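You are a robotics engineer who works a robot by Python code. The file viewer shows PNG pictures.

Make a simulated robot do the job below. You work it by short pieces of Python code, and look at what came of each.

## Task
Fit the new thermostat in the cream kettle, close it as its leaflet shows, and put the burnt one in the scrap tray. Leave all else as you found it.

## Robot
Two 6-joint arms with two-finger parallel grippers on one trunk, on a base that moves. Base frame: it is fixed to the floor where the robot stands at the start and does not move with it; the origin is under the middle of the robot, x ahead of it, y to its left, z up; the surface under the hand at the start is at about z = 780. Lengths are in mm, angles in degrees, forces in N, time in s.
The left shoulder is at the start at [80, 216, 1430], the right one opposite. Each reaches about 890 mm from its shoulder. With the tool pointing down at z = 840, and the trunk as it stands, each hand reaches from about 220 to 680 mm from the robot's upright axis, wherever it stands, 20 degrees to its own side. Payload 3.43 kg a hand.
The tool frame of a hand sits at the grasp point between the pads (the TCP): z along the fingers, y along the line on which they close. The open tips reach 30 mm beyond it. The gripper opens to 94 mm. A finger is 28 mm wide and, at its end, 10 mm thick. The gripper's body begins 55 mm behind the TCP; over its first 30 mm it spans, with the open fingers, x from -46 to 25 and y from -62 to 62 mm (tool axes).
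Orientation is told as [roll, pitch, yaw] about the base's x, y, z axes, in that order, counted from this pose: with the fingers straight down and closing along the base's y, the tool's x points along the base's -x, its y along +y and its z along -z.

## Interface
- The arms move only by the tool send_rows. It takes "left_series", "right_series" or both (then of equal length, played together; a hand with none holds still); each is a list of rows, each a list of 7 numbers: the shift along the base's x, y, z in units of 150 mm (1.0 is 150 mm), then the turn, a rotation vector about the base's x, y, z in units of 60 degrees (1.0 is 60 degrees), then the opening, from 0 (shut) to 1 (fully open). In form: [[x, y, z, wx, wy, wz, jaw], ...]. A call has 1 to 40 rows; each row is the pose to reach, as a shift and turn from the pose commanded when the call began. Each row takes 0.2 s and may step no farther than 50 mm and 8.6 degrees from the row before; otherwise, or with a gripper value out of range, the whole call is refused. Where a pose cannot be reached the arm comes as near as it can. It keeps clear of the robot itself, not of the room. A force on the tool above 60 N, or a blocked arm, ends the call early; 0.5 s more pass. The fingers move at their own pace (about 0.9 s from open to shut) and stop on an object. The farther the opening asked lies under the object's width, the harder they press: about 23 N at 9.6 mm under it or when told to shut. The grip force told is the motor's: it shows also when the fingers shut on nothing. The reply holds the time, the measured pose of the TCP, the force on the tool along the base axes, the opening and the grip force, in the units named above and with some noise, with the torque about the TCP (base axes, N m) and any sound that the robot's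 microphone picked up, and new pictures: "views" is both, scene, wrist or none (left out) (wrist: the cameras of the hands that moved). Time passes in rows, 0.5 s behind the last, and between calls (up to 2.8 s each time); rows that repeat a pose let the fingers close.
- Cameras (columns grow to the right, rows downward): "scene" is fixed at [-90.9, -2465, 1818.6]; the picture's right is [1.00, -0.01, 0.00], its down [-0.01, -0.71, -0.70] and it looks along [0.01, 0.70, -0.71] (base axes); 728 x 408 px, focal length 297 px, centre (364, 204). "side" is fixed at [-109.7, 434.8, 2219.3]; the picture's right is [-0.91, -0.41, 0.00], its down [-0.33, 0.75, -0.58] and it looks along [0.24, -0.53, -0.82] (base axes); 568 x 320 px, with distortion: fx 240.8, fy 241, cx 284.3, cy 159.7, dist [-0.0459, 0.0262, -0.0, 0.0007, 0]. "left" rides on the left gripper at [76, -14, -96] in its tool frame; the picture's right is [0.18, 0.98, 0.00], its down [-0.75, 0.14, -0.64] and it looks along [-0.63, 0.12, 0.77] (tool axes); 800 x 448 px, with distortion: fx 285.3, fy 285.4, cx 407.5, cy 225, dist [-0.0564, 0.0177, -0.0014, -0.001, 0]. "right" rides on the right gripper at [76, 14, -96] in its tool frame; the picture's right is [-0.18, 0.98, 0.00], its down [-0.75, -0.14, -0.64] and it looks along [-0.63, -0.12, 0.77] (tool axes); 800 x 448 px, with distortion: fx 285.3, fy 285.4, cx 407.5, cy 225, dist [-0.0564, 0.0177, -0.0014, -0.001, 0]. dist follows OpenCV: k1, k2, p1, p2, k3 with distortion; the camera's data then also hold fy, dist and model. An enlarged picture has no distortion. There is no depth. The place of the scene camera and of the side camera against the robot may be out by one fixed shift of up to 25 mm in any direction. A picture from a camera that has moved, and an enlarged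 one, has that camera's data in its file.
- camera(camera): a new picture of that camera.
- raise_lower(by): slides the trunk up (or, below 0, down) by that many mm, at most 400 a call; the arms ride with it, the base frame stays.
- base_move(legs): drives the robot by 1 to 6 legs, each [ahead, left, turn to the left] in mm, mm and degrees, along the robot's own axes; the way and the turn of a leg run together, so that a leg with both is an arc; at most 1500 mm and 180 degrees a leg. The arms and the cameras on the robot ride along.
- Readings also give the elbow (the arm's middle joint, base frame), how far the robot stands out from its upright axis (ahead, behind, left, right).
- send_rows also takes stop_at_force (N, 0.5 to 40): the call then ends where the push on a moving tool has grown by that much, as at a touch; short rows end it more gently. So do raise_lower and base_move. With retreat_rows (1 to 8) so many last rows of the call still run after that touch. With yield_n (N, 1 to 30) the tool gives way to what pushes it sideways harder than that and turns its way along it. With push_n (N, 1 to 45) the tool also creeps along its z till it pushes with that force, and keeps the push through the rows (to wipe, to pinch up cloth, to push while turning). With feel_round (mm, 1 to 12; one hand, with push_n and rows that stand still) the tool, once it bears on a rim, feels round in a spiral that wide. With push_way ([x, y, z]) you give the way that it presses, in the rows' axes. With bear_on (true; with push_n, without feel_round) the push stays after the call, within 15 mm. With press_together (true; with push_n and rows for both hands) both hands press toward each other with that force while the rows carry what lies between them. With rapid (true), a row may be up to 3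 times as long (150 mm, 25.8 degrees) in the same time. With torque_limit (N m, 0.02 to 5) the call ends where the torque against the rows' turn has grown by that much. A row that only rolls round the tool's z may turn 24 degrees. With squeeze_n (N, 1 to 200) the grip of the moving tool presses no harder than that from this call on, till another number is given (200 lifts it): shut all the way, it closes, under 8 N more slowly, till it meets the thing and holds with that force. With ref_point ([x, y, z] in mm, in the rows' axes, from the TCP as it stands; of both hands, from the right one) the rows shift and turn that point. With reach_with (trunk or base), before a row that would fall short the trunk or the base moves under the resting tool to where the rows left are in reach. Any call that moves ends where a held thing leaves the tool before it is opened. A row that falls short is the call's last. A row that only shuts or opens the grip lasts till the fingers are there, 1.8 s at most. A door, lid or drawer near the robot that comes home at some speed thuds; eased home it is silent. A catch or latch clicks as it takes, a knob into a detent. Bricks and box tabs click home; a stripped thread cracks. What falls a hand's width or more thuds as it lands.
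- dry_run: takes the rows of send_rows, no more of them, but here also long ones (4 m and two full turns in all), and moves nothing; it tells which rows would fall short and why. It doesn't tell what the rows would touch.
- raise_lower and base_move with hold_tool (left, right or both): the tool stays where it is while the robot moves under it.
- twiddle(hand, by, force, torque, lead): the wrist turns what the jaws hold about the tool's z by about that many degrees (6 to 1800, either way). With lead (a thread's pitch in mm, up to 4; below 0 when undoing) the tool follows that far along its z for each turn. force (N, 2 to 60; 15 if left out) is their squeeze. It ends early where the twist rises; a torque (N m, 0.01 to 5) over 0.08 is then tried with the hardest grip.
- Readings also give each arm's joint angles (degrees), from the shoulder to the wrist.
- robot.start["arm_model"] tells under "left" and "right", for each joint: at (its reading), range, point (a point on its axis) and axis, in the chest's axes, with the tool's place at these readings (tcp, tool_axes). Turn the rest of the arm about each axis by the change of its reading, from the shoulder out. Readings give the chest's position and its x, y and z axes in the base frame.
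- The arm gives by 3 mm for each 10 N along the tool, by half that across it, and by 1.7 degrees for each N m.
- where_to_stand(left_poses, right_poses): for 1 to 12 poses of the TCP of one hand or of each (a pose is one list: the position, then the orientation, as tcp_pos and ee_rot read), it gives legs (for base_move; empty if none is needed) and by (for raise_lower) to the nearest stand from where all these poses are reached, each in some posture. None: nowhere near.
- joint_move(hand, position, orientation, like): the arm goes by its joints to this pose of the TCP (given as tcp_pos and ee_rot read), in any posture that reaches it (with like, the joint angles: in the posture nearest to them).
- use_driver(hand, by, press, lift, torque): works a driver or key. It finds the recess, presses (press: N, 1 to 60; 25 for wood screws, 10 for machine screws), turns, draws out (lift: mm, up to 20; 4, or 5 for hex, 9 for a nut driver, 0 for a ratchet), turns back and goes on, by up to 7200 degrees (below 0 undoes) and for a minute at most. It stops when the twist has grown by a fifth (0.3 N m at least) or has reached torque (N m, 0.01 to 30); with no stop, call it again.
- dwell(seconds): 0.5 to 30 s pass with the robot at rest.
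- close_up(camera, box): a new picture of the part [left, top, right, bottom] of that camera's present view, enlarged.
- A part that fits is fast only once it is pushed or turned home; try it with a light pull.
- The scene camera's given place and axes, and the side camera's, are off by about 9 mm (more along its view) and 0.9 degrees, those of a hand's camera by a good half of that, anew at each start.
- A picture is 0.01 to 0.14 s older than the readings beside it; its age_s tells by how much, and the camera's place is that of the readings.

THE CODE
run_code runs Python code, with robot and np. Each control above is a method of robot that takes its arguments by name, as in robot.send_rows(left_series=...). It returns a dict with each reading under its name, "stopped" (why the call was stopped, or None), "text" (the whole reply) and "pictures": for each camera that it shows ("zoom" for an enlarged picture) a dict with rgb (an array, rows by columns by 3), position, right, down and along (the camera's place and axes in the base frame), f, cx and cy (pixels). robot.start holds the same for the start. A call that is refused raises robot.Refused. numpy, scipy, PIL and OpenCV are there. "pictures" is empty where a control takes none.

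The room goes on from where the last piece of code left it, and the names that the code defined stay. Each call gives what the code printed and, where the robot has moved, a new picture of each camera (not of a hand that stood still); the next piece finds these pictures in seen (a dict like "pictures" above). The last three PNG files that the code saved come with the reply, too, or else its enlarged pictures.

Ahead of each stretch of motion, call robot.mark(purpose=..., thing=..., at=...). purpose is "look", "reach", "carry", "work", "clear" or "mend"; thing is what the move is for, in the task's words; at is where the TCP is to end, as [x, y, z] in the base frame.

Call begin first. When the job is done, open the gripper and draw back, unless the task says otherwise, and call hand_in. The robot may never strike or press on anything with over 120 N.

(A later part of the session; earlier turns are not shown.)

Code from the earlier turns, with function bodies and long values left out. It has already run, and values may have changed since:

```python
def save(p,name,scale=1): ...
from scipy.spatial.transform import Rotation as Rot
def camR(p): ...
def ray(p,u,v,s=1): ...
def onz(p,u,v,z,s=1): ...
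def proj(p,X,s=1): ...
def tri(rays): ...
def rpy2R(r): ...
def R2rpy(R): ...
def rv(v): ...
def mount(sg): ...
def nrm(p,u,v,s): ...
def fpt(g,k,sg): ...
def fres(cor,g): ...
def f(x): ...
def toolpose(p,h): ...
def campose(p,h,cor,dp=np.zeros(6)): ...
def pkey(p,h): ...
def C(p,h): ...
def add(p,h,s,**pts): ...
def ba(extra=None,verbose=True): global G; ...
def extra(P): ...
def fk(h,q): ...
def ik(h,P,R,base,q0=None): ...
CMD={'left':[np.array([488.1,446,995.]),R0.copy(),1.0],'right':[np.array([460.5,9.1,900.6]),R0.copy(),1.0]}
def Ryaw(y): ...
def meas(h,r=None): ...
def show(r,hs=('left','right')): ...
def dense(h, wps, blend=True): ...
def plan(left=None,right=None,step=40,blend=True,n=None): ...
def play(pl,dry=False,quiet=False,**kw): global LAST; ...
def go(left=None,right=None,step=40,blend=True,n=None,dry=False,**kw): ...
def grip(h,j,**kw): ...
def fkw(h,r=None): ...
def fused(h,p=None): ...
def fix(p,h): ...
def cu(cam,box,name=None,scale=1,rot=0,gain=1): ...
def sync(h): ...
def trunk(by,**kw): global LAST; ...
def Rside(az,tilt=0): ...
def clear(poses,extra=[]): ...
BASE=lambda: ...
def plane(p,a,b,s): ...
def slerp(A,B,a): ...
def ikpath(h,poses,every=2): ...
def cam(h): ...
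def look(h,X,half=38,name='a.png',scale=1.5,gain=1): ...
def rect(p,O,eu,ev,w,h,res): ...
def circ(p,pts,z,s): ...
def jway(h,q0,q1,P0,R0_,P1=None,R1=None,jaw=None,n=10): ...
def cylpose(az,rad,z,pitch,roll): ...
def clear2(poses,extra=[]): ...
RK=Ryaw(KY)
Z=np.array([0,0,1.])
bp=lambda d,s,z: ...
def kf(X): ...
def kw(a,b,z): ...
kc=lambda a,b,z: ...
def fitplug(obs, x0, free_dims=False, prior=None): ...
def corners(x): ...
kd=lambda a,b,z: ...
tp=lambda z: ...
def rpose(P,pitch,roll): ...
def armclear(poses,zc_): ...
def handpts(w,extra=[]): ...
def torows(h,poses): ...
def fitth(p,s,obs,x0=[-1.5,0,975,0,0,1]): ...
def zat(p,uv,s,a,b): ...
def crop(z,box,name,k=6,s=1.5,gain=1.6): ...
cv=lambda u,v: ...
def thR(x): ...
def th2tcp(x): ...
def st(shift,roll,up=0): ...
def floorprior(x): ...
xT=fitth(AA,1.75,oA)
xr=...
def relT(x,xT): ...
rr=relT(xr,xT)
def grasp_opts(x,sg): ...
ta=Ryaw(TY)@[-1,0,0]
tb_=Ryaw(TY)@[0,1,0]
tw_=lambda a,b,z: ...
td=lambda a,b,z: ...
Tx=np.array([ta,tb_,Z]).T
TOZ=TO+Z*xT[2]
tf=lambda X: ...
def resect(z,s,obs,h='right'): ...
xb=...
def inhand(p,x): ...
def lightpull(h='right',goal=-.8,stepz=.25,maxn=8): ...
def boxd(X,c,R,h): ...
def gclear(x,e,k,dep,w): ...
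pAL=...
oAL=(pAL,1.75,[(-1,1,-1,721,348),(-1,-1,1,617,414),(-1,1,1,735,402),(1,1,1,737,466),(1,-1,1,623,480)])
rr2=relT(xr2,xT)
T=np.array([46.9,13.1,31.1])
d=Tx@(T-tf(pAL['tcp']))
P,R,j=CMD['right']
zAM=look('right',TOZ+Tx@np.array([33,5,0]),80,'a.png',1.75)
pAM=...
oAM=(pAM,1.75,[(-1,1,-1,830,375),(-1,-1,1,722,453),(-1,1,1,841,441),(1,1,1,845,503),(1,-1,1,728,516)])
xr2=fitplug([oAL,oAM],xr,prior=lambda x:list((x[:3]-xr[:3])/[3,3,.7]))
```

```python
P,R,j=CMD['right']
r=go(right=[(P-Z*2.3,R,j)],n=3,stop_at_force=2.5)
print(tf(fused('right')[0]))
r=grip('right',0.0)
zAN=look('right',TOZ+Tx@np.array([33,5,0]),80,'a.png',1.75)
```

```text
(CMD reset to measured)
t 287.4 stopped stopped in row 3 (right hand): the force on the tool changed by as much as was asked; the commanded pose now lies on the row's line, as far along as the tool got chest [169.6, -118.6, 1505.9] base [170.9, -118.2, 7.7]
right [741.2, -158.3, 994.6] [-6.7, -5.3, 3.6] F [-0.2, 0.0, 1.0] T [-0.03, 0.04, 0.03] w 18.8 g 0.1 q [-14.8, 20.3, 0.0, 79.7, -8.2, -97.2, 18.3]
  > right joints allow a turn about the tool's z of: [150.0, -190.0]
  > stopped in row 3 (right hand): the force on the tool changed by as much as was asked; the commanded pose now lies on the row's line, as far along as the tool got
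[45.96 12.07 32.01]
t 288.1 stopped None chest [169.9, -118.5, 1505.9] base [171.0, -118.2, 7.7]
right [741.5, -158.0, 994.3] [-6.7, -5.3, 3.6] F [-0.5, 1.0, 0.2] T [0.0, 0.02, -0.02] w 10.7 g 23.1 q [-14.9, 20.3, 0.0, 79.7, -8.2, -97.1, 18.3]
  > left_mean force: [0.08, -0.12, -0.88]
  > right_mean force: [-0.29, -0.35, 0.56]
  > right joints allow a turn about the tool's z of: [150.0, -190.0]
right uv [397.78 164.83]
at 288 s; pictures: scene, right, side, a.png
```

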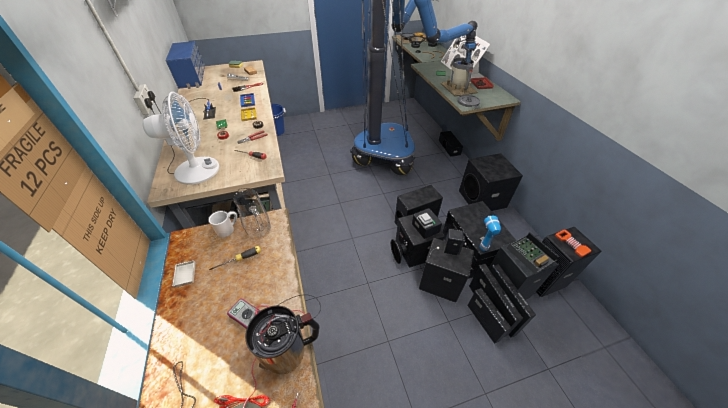

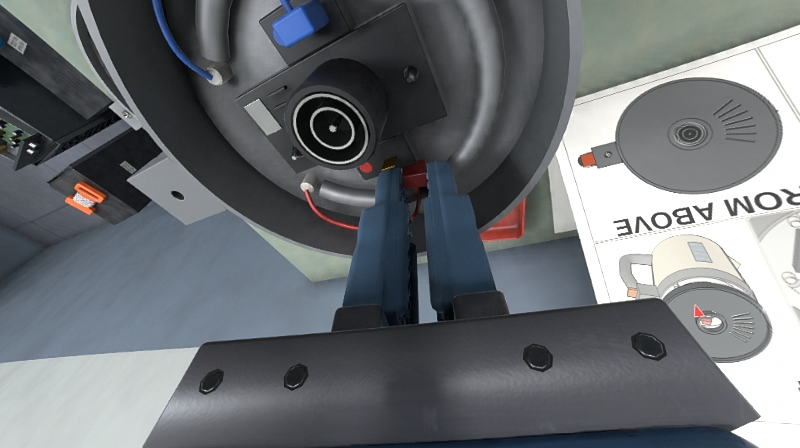

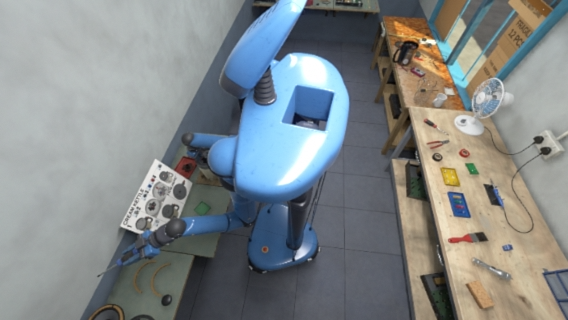

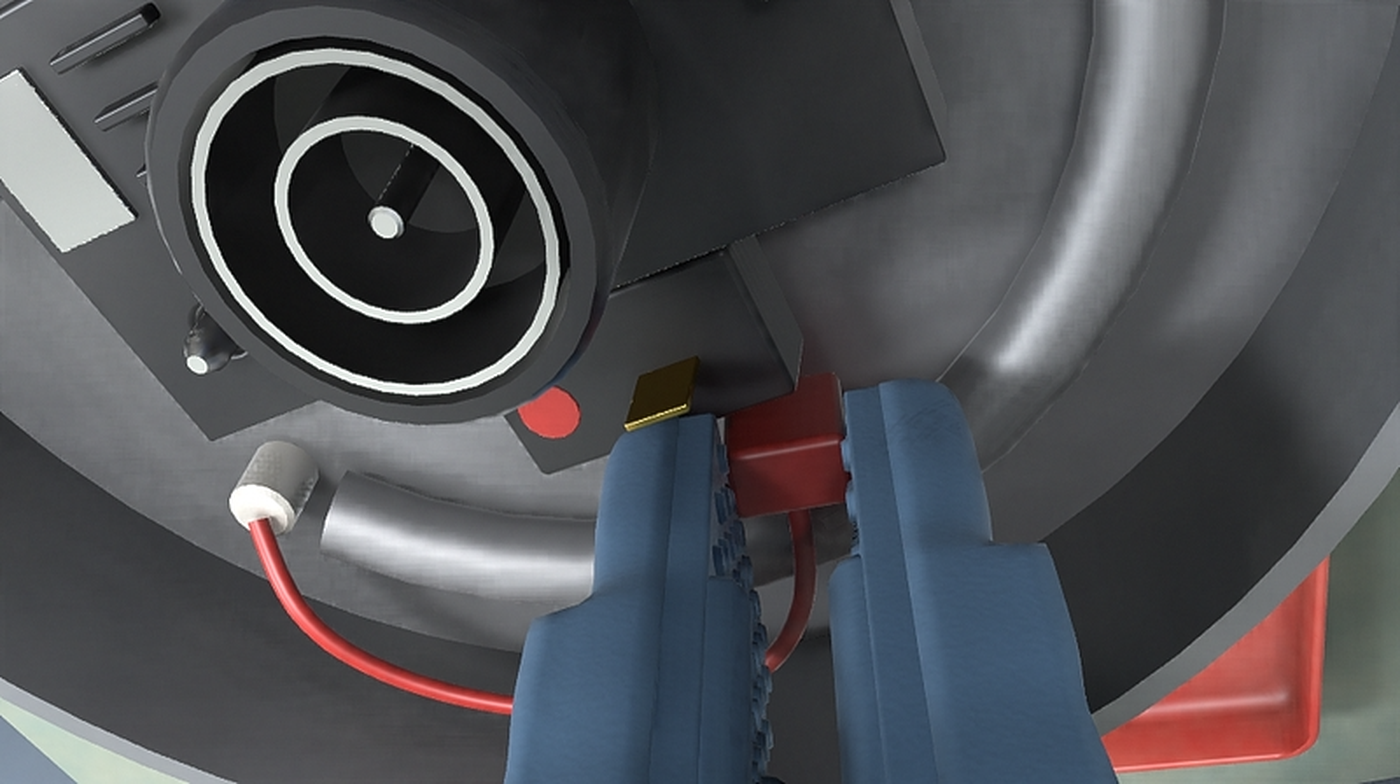

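```python
pAN=resect(zAN,1.75,{'pin':(386,223),'c4':(944,158),'c1':(212,440),'rw':(794,388),'rd':(550,412),'pA':(197,364),'rtb':(698,356),'l4':(135,217),'l1':(63,251)})
Xp=pAN['tcp']+pAN['Rt']@np.array([7.5,0,33])
zAO=look('right',Xp,38,'a.png',1.75,gain=1.3)
```

```text
tcp in part frame [46.91 13.09 31.66] shift [ 0.51  0.37 -0.08] res 3.2
right uv [416.46 173.92]
at 288 s; pictures: a.png
```

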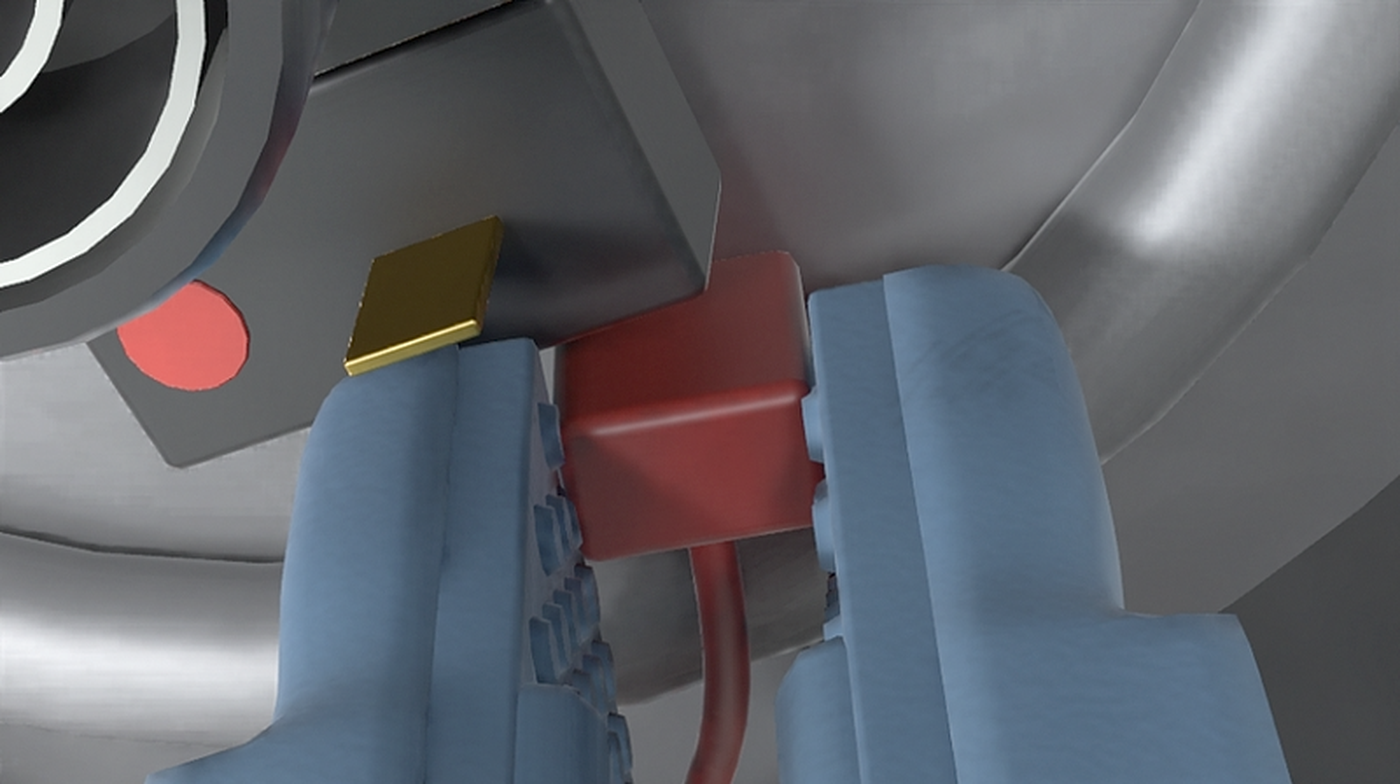

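```python
pAO=resect(zAO,1.75,{'rw':(706,289),'rw1':(176,470),'rd':(183,335),'rtb':(499,215),'rtt':(478,336),'rtt0':(347,376)})
oAO=(pAO,1.75,[(-1,1,-1,796,248),(-1,-1,1,563,431),(-1,1,1,815,386),(1,1,1,830,522),(1,-1,1,586,562)])
oAN=(pAN,1.75,[(-1,1,-1,838,371),(-1,-1,1,728,456),(1,-1,1,738,518)])
x4=fitplug([oAO,oAN],xr2); print(relT(x4,xT)); print(inhand(pAO,x4))
x4=fitplug([oAO,oAN],xr2,prior=lambda x:list((x[:3]-xr2[:3])/[3,3,.7])); print(relT(x4,xT)); print(inhand(pAO,x4))
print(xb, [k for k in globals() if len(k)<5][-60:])
```

```text
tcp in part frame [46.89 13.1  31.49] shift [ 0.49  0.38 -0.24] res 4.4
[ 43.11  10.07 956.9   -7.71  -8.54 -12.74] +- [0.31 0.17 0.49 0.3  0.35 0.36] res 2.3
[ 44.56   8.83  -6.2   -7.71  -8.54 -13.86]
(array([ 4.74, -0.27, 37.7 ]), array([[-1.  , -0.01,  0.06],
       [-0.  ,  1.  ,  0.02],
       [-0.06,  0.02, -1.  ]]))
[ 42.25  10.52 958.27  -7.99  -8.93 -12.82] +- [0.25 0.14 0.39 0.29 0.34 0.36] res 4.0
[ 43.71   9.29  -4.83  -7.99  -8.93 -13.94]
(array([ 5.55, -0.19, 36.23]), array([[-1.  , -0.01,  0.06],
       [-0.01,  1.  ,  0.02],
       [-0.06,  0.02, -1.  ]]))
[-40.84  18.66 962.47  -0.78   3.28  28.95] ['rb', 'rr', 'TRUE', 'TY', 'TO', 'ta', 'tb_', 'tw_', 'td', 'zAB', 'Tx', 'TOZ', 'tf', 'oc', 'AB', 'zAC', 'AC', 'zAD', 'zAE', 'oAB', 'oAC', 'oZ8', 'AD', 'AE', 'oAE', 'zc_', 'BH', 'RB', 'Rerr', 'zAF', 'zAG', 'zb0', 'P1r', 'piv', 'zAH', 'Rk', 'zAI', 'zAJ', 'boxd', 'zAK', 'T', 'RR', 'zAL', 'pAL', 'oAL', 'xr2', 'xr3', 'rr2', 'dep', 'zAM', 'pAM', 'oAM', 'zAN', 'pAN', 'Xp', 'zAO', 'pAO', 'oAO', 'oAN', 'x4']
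at 288 s; pictures: none, as the robot has not moved
```

```python
x4=fitplug([oAO,oAN],xr2,prior=lambda x:[(x[2]-962.1)/.05]); print(relT(x4,xT)); cin,Rin=inhand(pAO,x4); print(cin,Rin)
bin_=cin+Rin@[0,0,-7.7]; print(bin_)
Rgoal=Tx@Rin.T
Rerr=CMD['right'][1]@pAO['Rt'].T; print(Rot.from_matrix(Rerr).as_rotvec(degrees=True))
Tg=TOZ+Tx@np.array([29,4,11.5])-Rgoal@bin_
print(tf(Tg), Rot.from_matrix(Tx.T@Rgoal@np.diag([-1,1,-1])).as_euler('xyz',degrees=True))
off=CMD['right'][0]-pAO['tcp']; print(off)
P,R,j=CMD['right']
pl=plan(right=[(P+Z*13+ta*.5,slerp(R,Rgoal,.2),0),(P+Z*21+(Tg+off-P)*[.35,.35,0],slerp(R,Rgoal,.6),0),(Tg+off,Rgoal,0)],n=8)
for p_,R_,j_ in pl['right']:
    c=tf(p_-off+R_@bin_); print(tf(p_-off),c)
play(pl,dry=True)
```

```text
[ 39.87  11.75 962.04  -8.79 -10.01 -13.07] +- [0.06 0.04 0.05 0.26 0.3  0.34] res 6.7
[ 41.35  10.57  -1.06  -8.79 -10.01 -14.19]
[ 7.78  0.   32.19] [[-1.   -0.02  0.08]
 [-0.01  1.    0.04]
 [-0.08  0.04 -1.  ]]
[ 7.17 -0.28 39.86]
[-0.26  0.34 -0.06]
[39.33  2.99 50.64] [2.09 4.56 0.94]
[-0.5  -0.79  0.01]
[47.03 13.1  35.1 ] [41.93  9.34 -4.89]
[47.02 12.86 41.08] [41.36  9.72  1.1 ]
[46.25 11.84 46.76] [39.72  9.63  6.86]
[44.96 10.32 50.08] [37.53  8.98 10.29]
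[43.3   8.26 51.52] [34.94  7.75 11.9 ]
[41.38  5.73 51.41] [32.04  6.   12.01]
[40.01  3.91 50.9 ] [30.02  4.67 11.66]
[39.33  2.99 50.64] [29.   4.  11.5]
8 rows; every row is in reach
at 288 s; pictures: scene, side
```

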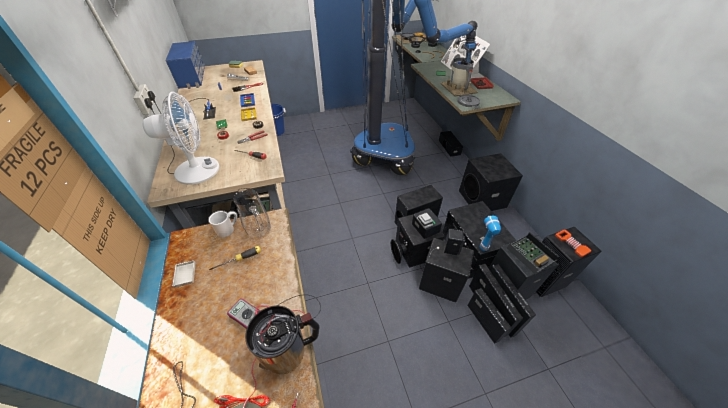

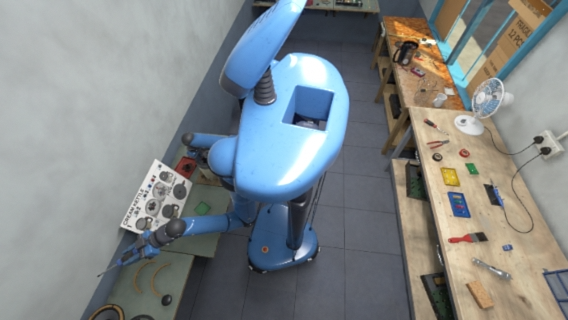

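```python
Rgoal=Tx@Rot.from_euler('xyz',[1.5,3.9,0.5],degrees=True).as_matrix()@np.diag([-1,1,-1])
Tg=TOZ+Tx@np.array([29,4,12.])-Rgoal@bin_
robot.mark(purpose='carry',thing='red lead plug onto the red tab of the new thermostat',at=list(map(float,Tg+off-Z*11)))
r=go(right=[(P+Z*13+ta*.5,slerp(R,Rgoal,.2),0),(P+Z*22+(Tg+off-P)*[.35,.35,0],slerp(R,Rgoal,.6),0),(Tg+off,Rgoal,0)],n=8,stop_at_force=6)
zAP=look('right',TOZ+Tx@np.array([25,5,5]),80,'a.png',1.75,gain=1.2)
zAQ=look('right',TOZ+Tx@np.array([29,4,12]),38,'b.png',1.75,gain=1.3)
```

```text
t 290.2 stopped None chest [170.8, -117.9, 1505.4] base [171.0, -118.2, 7.7]
right [736.7, -169.5, 1013.7] [1.7, 3.6, 18.0] F [-0.4, 0.5, -0.7] T [-0.02, 0.0, 0.01] w 10.7 g 23.1 q [-9.7, 23.1, 0.0, 79.2, 1.7, -105.9, 0.1]
  > right joints allow a turn about the tool's z of: [170.0, -170.0]
right uv [414.5 155.3]
right uv [414.3 168.8]
at 290 s; pictures: scene, right, side, a.png, b.png
```

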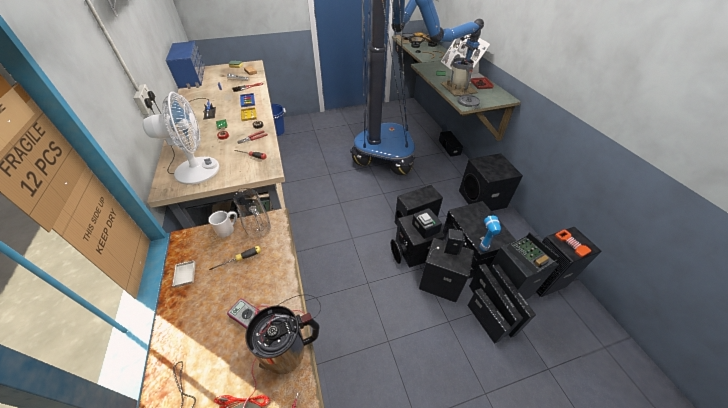

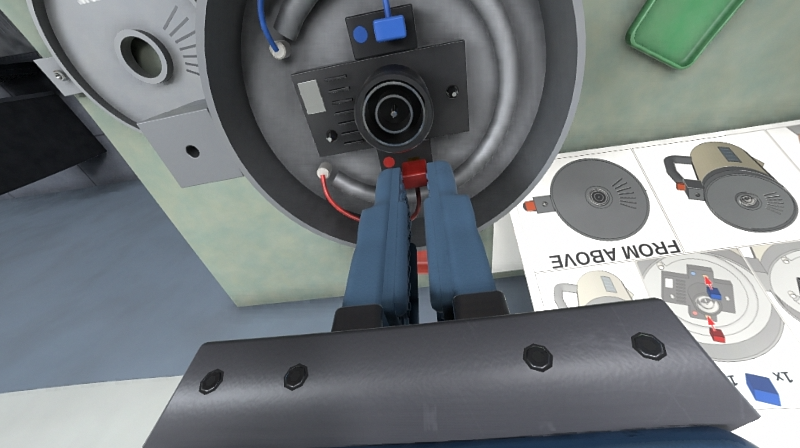

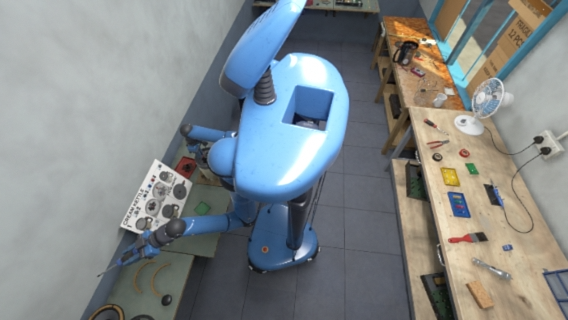

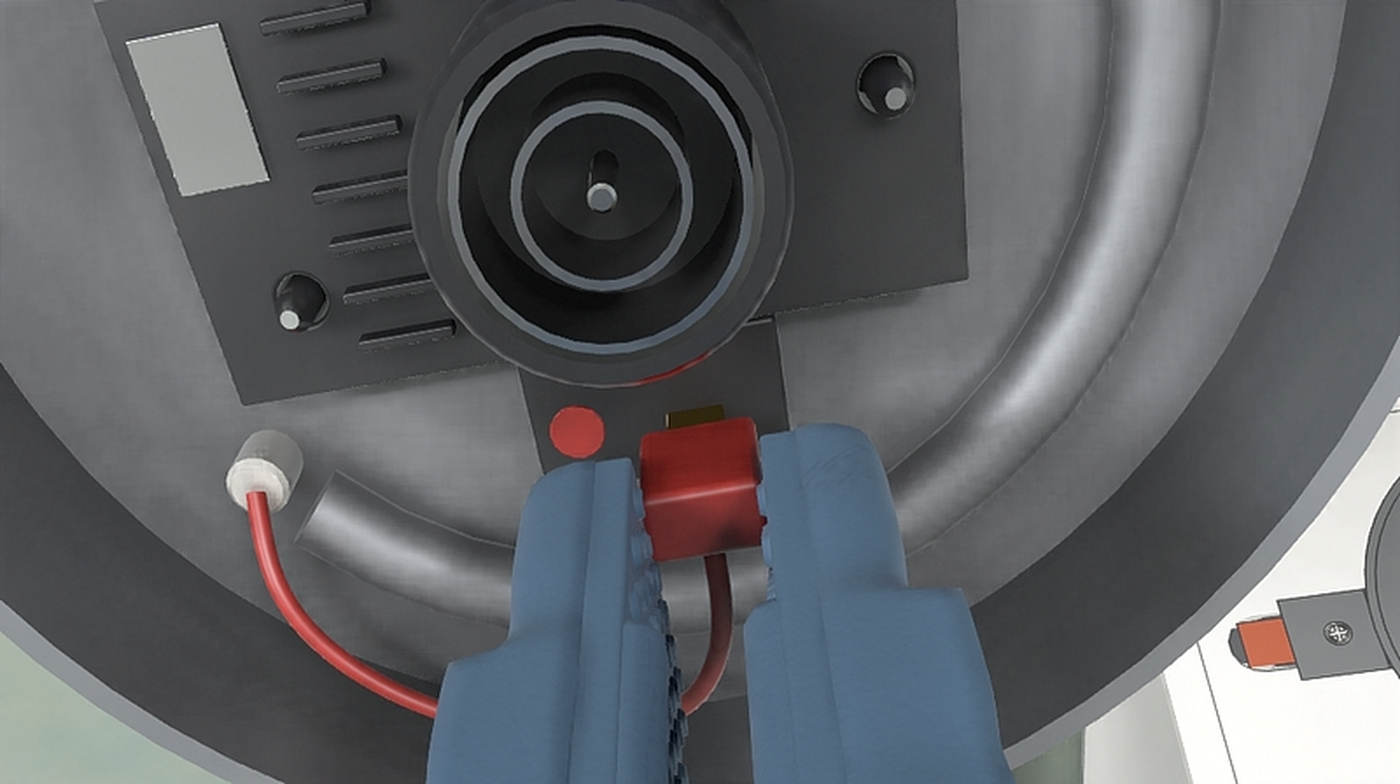

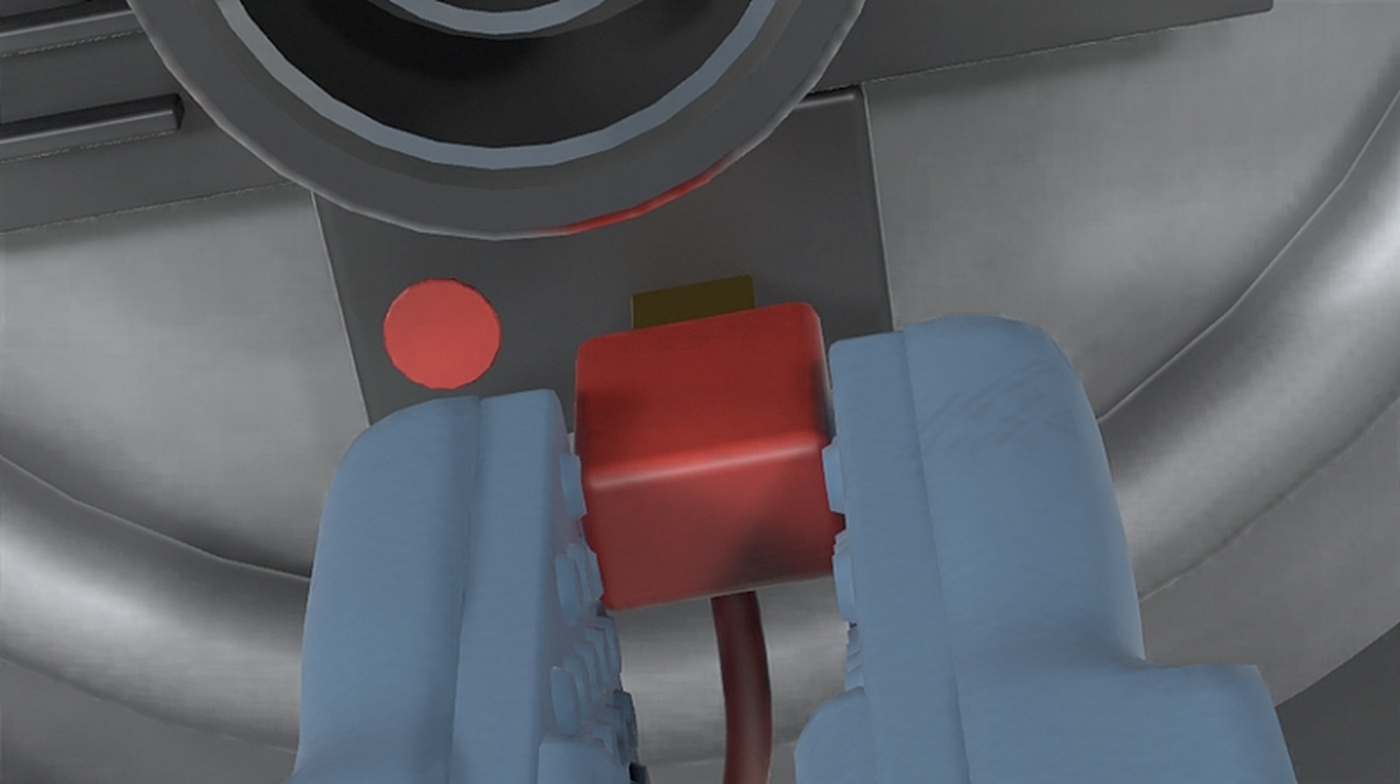

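```python
pAP=resect(zAP,1.75,{'pin':(601,197),'c4':(969,278),'c1':(243,406),'rd':(577,432),'pA':(289,320),'pB':(895,98),'rtb':(723,404),'rtb0':(666,414),'l4':(269,181),'l1':(182,197),'l2':(126,41),'l3':(218,23)})
pAQ=resect(zAQ,1.75,{'c4':(1273,10),'rd':(442,333),'rtb':(752,275),'rtb0':(631,295)})
oAQ=(pAQ,1.75,[(-1,1,-1,817,298),(-1,-1,-1,575,342),(-1,-1,1,582,483),(-1,1,1,835,435),(1,1,1,850,573),(1,-1,1,606,612)])
zc=(pAQ['tcp']+pAQ['Rt']@cin)[2]
x5=fitplug([oAQ],np.r_[kf(pAQ['tcp']+pAQ['Rt']@cin)[:2],zc,0,0,0],prior=lambda x:[(x[2]-zc)/.05]); print(relT(x5,xT)); print(inhand(pAQ,x5))
print(tf(kw(*x5[:3])+thR(x5)@[0,0,-7.7]), tf(pAP['tcp']+pAP['Rt']@bin_))
```

```text
tcp in part frame [38.67  3.46 50.84] shift [0.51 0.02 0.28] res 2.8
tcp in part frame [38.79  3.43 50.43] shift [ 0.63 -0.   -0.13] res 3.4
[ 27.66   5.23 981.85   0.09  -1.31   1.42] +- [0.04 0.03 0.05 0.24 0.25 0.29] res 6.7
[29.02  4.29 18.76  0.09 -1.31  0.3 ]
(array([ 7.74, -0.  , 32.23]), array([[-1.  , -0.  ,  0.09],
       [-0.  ,  1.  ,  0.03],
       [-0.09,  0.03, -1.  ]]))
[29.2   4.3  11.06] [29.    4.26 11.52]
at 290 s; pictures: none, as the robot has not moved
```

```python
P,R,j=CMD['right']
tgt=P-Z*13-tb_*.25
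robot.mark(purpose='work',thing='press red lead plug home on its tab',at=list(map(float,tgt)))
pl={'right':[(P+(tgt-P)*a,R,0) for a in np.linspace(0,1,11)[1:]]}
r=play(pl,stop_at_force=10)
print(tf(fused('right')[0]))
zAR=look('right',TOZ+Tx@np.array([29,4,6]),50,'b.png',1.75,gain=1.3)
```

```text
t 292.6 stopped None chest [170.0, -117.9, 1506.5] base [170.9, -118.2, 7.7]
right [736.5, -169.7, 1003.1] [1.6, 3.6, 17.9] F [-0.4, 2.5, 2.7] T [-0.03, 0.06, 0.0] w 10.7 g 22.9 q [-9.6, 23.0, 0.0, 77.3, 1.6, -103.9, 0.0]
  > right joints allow a turn about the tool's z of: [170.0, -170.0]
  > heard: snap
[38.37  2.52 40.36]
right uv [416.52 171.77]
at 293 s; pictures: scene, right, side, b.png
```

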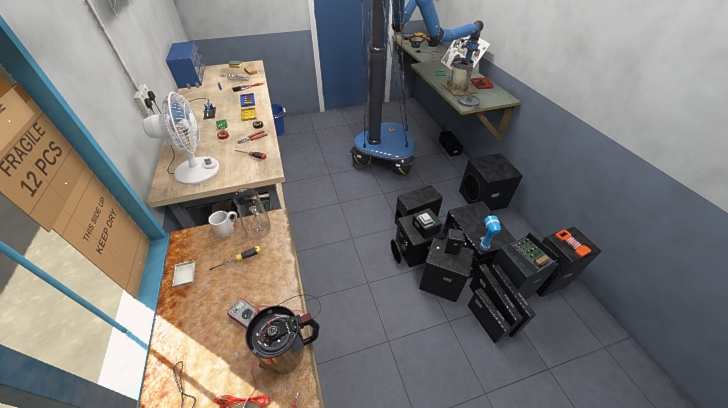

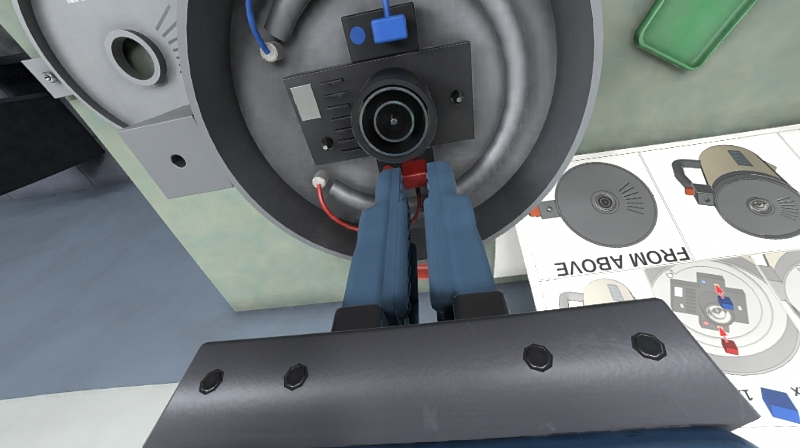

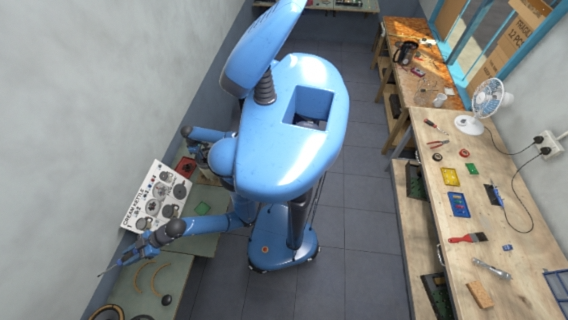

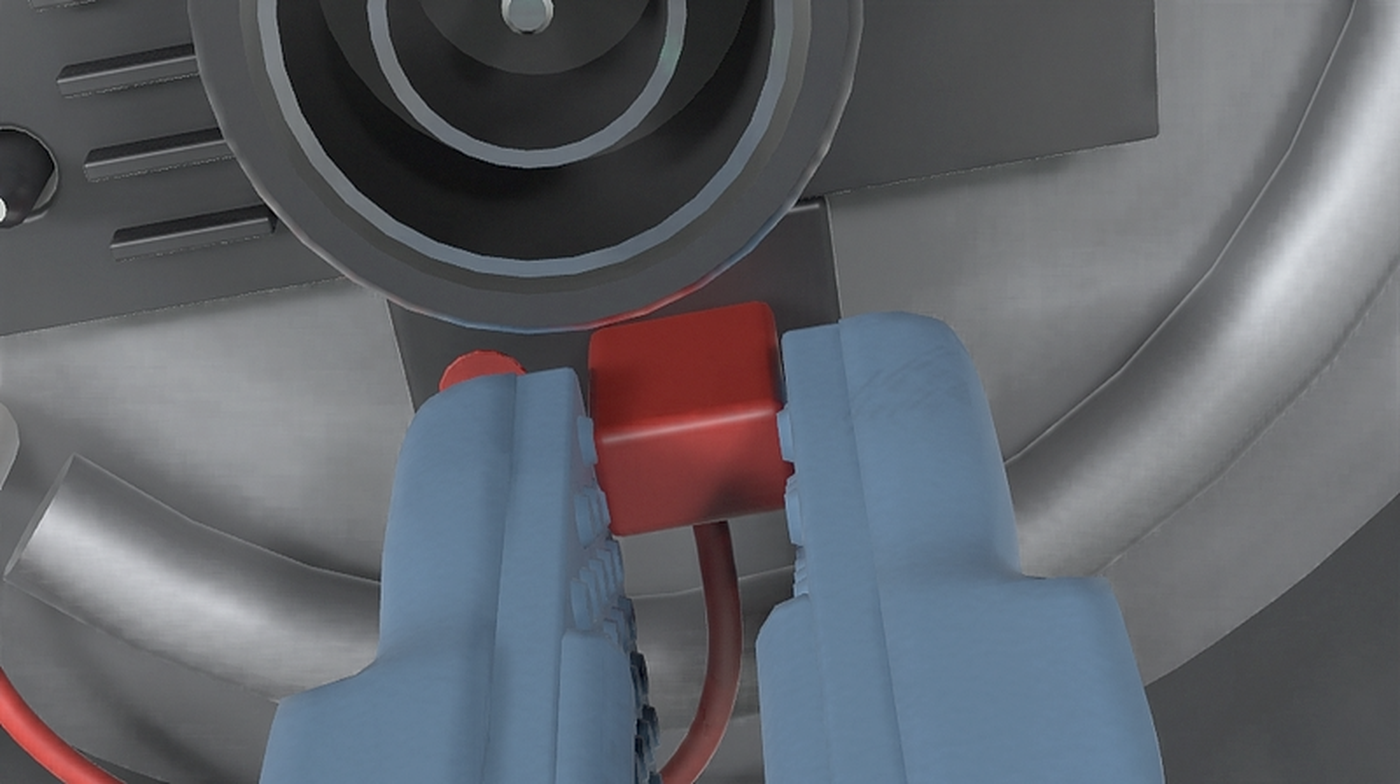

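```python
P,R,j=CMD['right']; print(P)
tgt=P+Z*2.7+tb_*.3
robot.mark(purpose='work',thing='check red lead plug with a light pull',at=list(map(float,tgt)))
r=play({'right':[((P+tgt)/2,R,0)]+[(tgt,R,0)]*4})
print(tf(fused('right')[0]))
```

```text
[ 736.57 -170.28 1001.38]
t 293.9 stopped None chest [170.3, -118.2, 1506.6] base [171.0, -118.2, 7.7]
right [736.2, -169.5, 1005.2] [1.6, 3.6, 17.9] F [0.3, 0.1, -0.4] T [-0.01, -0.01, 0.0] w 10.7 g 23.5 q [-9.7, 23.1, 0.0, 77.6, 1.7, -104.3, 0.0]
  > left_mean force: [-0.09, -0.03, -0.44]
  > right_mean force: [-0.42, 0.14, -2.32]
  > right joints allow a turn about the tool's z of: [170.0, -170.0]
  > heard: pop
[38.63  3.15 42.69]
at 294 s; pictures: scene, side
```

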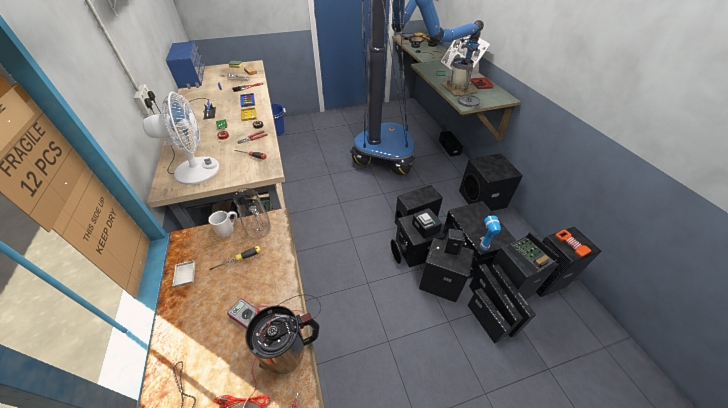

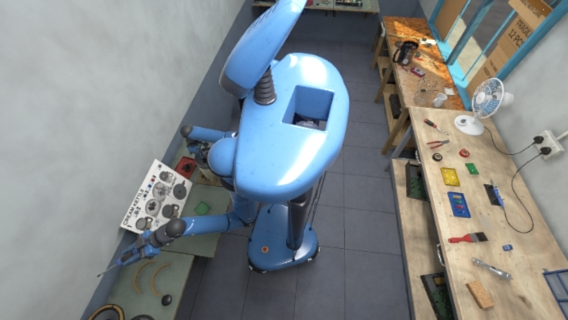

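```python
P,R,j=CMD['right']; P0r=P-Z*2.7
robot.mark(purpose='mend',thing='press red lead plug home again',at=list(map(float,P0r)))
up=[(P+Z*a,R,0) for a in (2,5,6)]
dn=[(P+Z*a,R,0) for a in np.linspace(6,-3.2,8)[1:]]
r=play({'right':up+dn+[dn[-1]]*2},stop_at_force=10)
print(tf(fused('right')[0]))
```

```text
t 296.4 stopped None chest [170.2, -117.6, 1506.5] base [171.0, -118.2, 7.7]
right [737.0, -170.8, 1002.8] [1.6, 3.5, 17.9] F [0.4, 2.5, 3.6] T [-0.01, 0.03, -0.02] w 10.7 g 23.1 q [-9.6, 23.0, 0.0, 77.4, 1.7, -103.9, 0.0]
  > left_mean force: [0.27, -0.39, -0.44]
  > right_mean force: [0.63, 1.85, 2.85]
  > right joints allow a turn about the tool's z of: [170.0, -170.0]
  > heard: snap
[38.65  2.58 40.5 ]
at 296 s; pictures: scene, side
```

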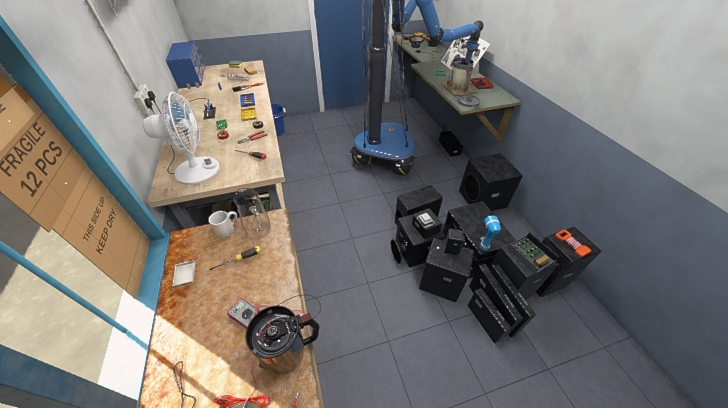

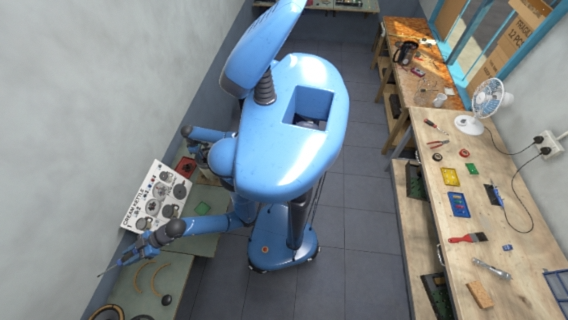

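```python
P,R,j=CMD['right']
tgt=P+Z*1.7+tb_*.3
robot.mark(purpose='work',thing='check red lead plug with a light pull',at=list(map(float,tgt)))
r=play({'right':[(tgt,R,0)]*5})
print(tf(fused('right')[0]))
```

```text
t 297.5 stopped None chest [170.7, -118.1, 1506.7] base [171.0, -118.2, 7.7]
right [736.9, -170.9, 1002.8] [1.6, 3.5, 17.9] F [2.3, 1.4, 0.1] T [0.0, -0.05, -0.01] w 10.7 g 23.0 q [-9.6, 22.9, 0.0, 77.6, 1.7, -104.0, 0.0]
  > left_mean force: [0.1, -0.17, -0.66]
  > right_mean force: [1.74, 1.89, 1.36]
  > right joints allow a turn about the tool's z of: [170.0, -170.0]
[38.35  2.21 40.62]
at 298 s; pictures: scene, side
```

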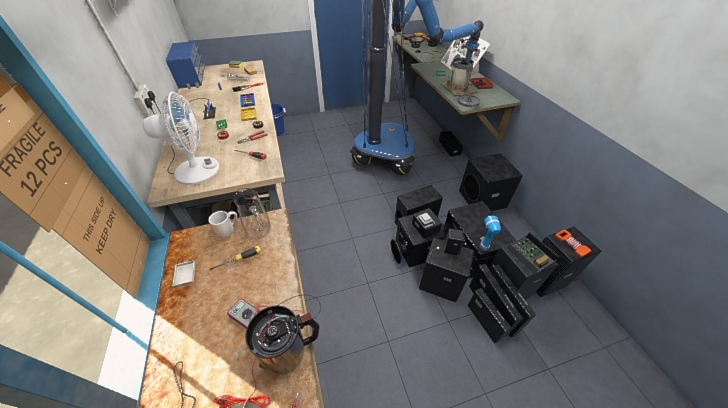

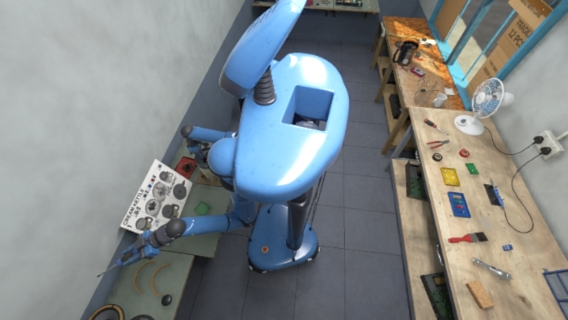

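```python
P,R,j=CMD['right']
tgt=P+np.array([.25,.3,.5])
r=play({'right':[(tgt,R,0)]*4})
print(tf(fused('right')[0]))
```

```text
t 298.4 stopped None chest [170.9, -118.4, 1506.7] base [171.0, -118.2, 7.7]
right [736.6, -170.6, 1002.9] [1.6, 3.5, 18.0] F [1.2, 0.8, -1.9] T [-0.04, -0.09, 0.0] w 10.7 g 23.9 q [-9.7, 22.8, 0.0, 77.7, 1.6, -104.0, 0.0]
  > left_mean force: [0.24, -0.13, -1.17]
  > right_mean force: [1.68, 0.54, -1.26]
  > right joints allow a turn about the tool's z of: [170.0, -170.0]
[37.98  2.51 40.45]
at 298 s; pictures: scene, side
```

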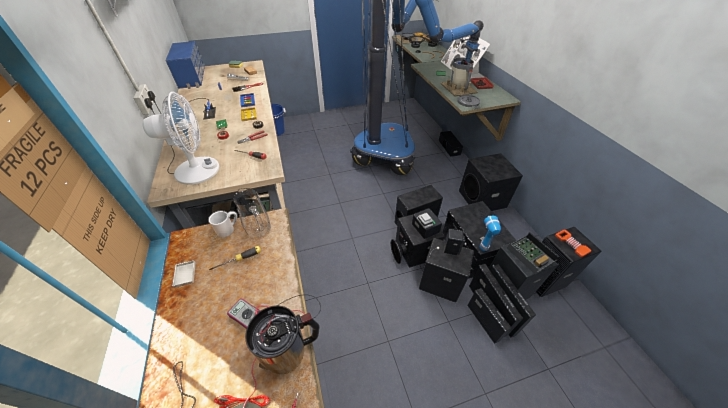

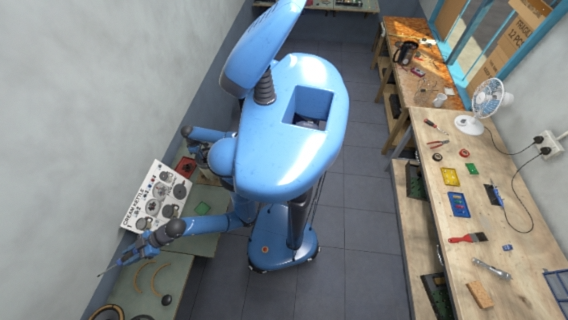

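```python
P,R,j=CMD['right']
top=np.r_[P[:2]-ta[:2]*3,1052]
robot.mark(purpose='clear',thing='red lead plug',at=list(map(float,top)))
Pl=P-Z*.6
rows=[(Pl,R,.22)]*3+[(Pl+(top-Pl)*np.array([a*a,a*a,a]),slerp(R,RK,a*a),.22+.1*a*a) for a in(.1,.3,.6,.87,1)]
r=play({'right':rows})
zAS=look('right',TOZ+Tx@np.array([0,0,5]),150,'a.png',1.75,gain=1.2)
zAT=look('right',TOZ+Tx@np.array([29,4,6]),38,'b.png',1.25,gain=1.3)
zAU=look('right',TOZ+Tx@np.array([-29,4,6]),38,'c.png',1.25,gain=1.3)
```

```text
t 301.2 stopped None chest [170.5, -118.4, 1506.7] base [171.0, -118.2, 7.7]
right [734.0, -169.9, 1051.7] [-0.1, -0.1, 16.6] F [-0.5, -0.2, 0.1] T [-0.03, 0.02, 0.02] w 30.8 g 0.1 q [-10.5, 21.6, 0.0, 88.5, -0.1, -110.0, 1.7]
  > right joints allow a turn about the tool's z of: [170.0, -170.0]
right uv [397.84  83.94]
right uv [414.34 132.84]
right uv [393.13  21.19]
at 301 s; pictures: scene, right, side, a.png, b.png, c.png
```

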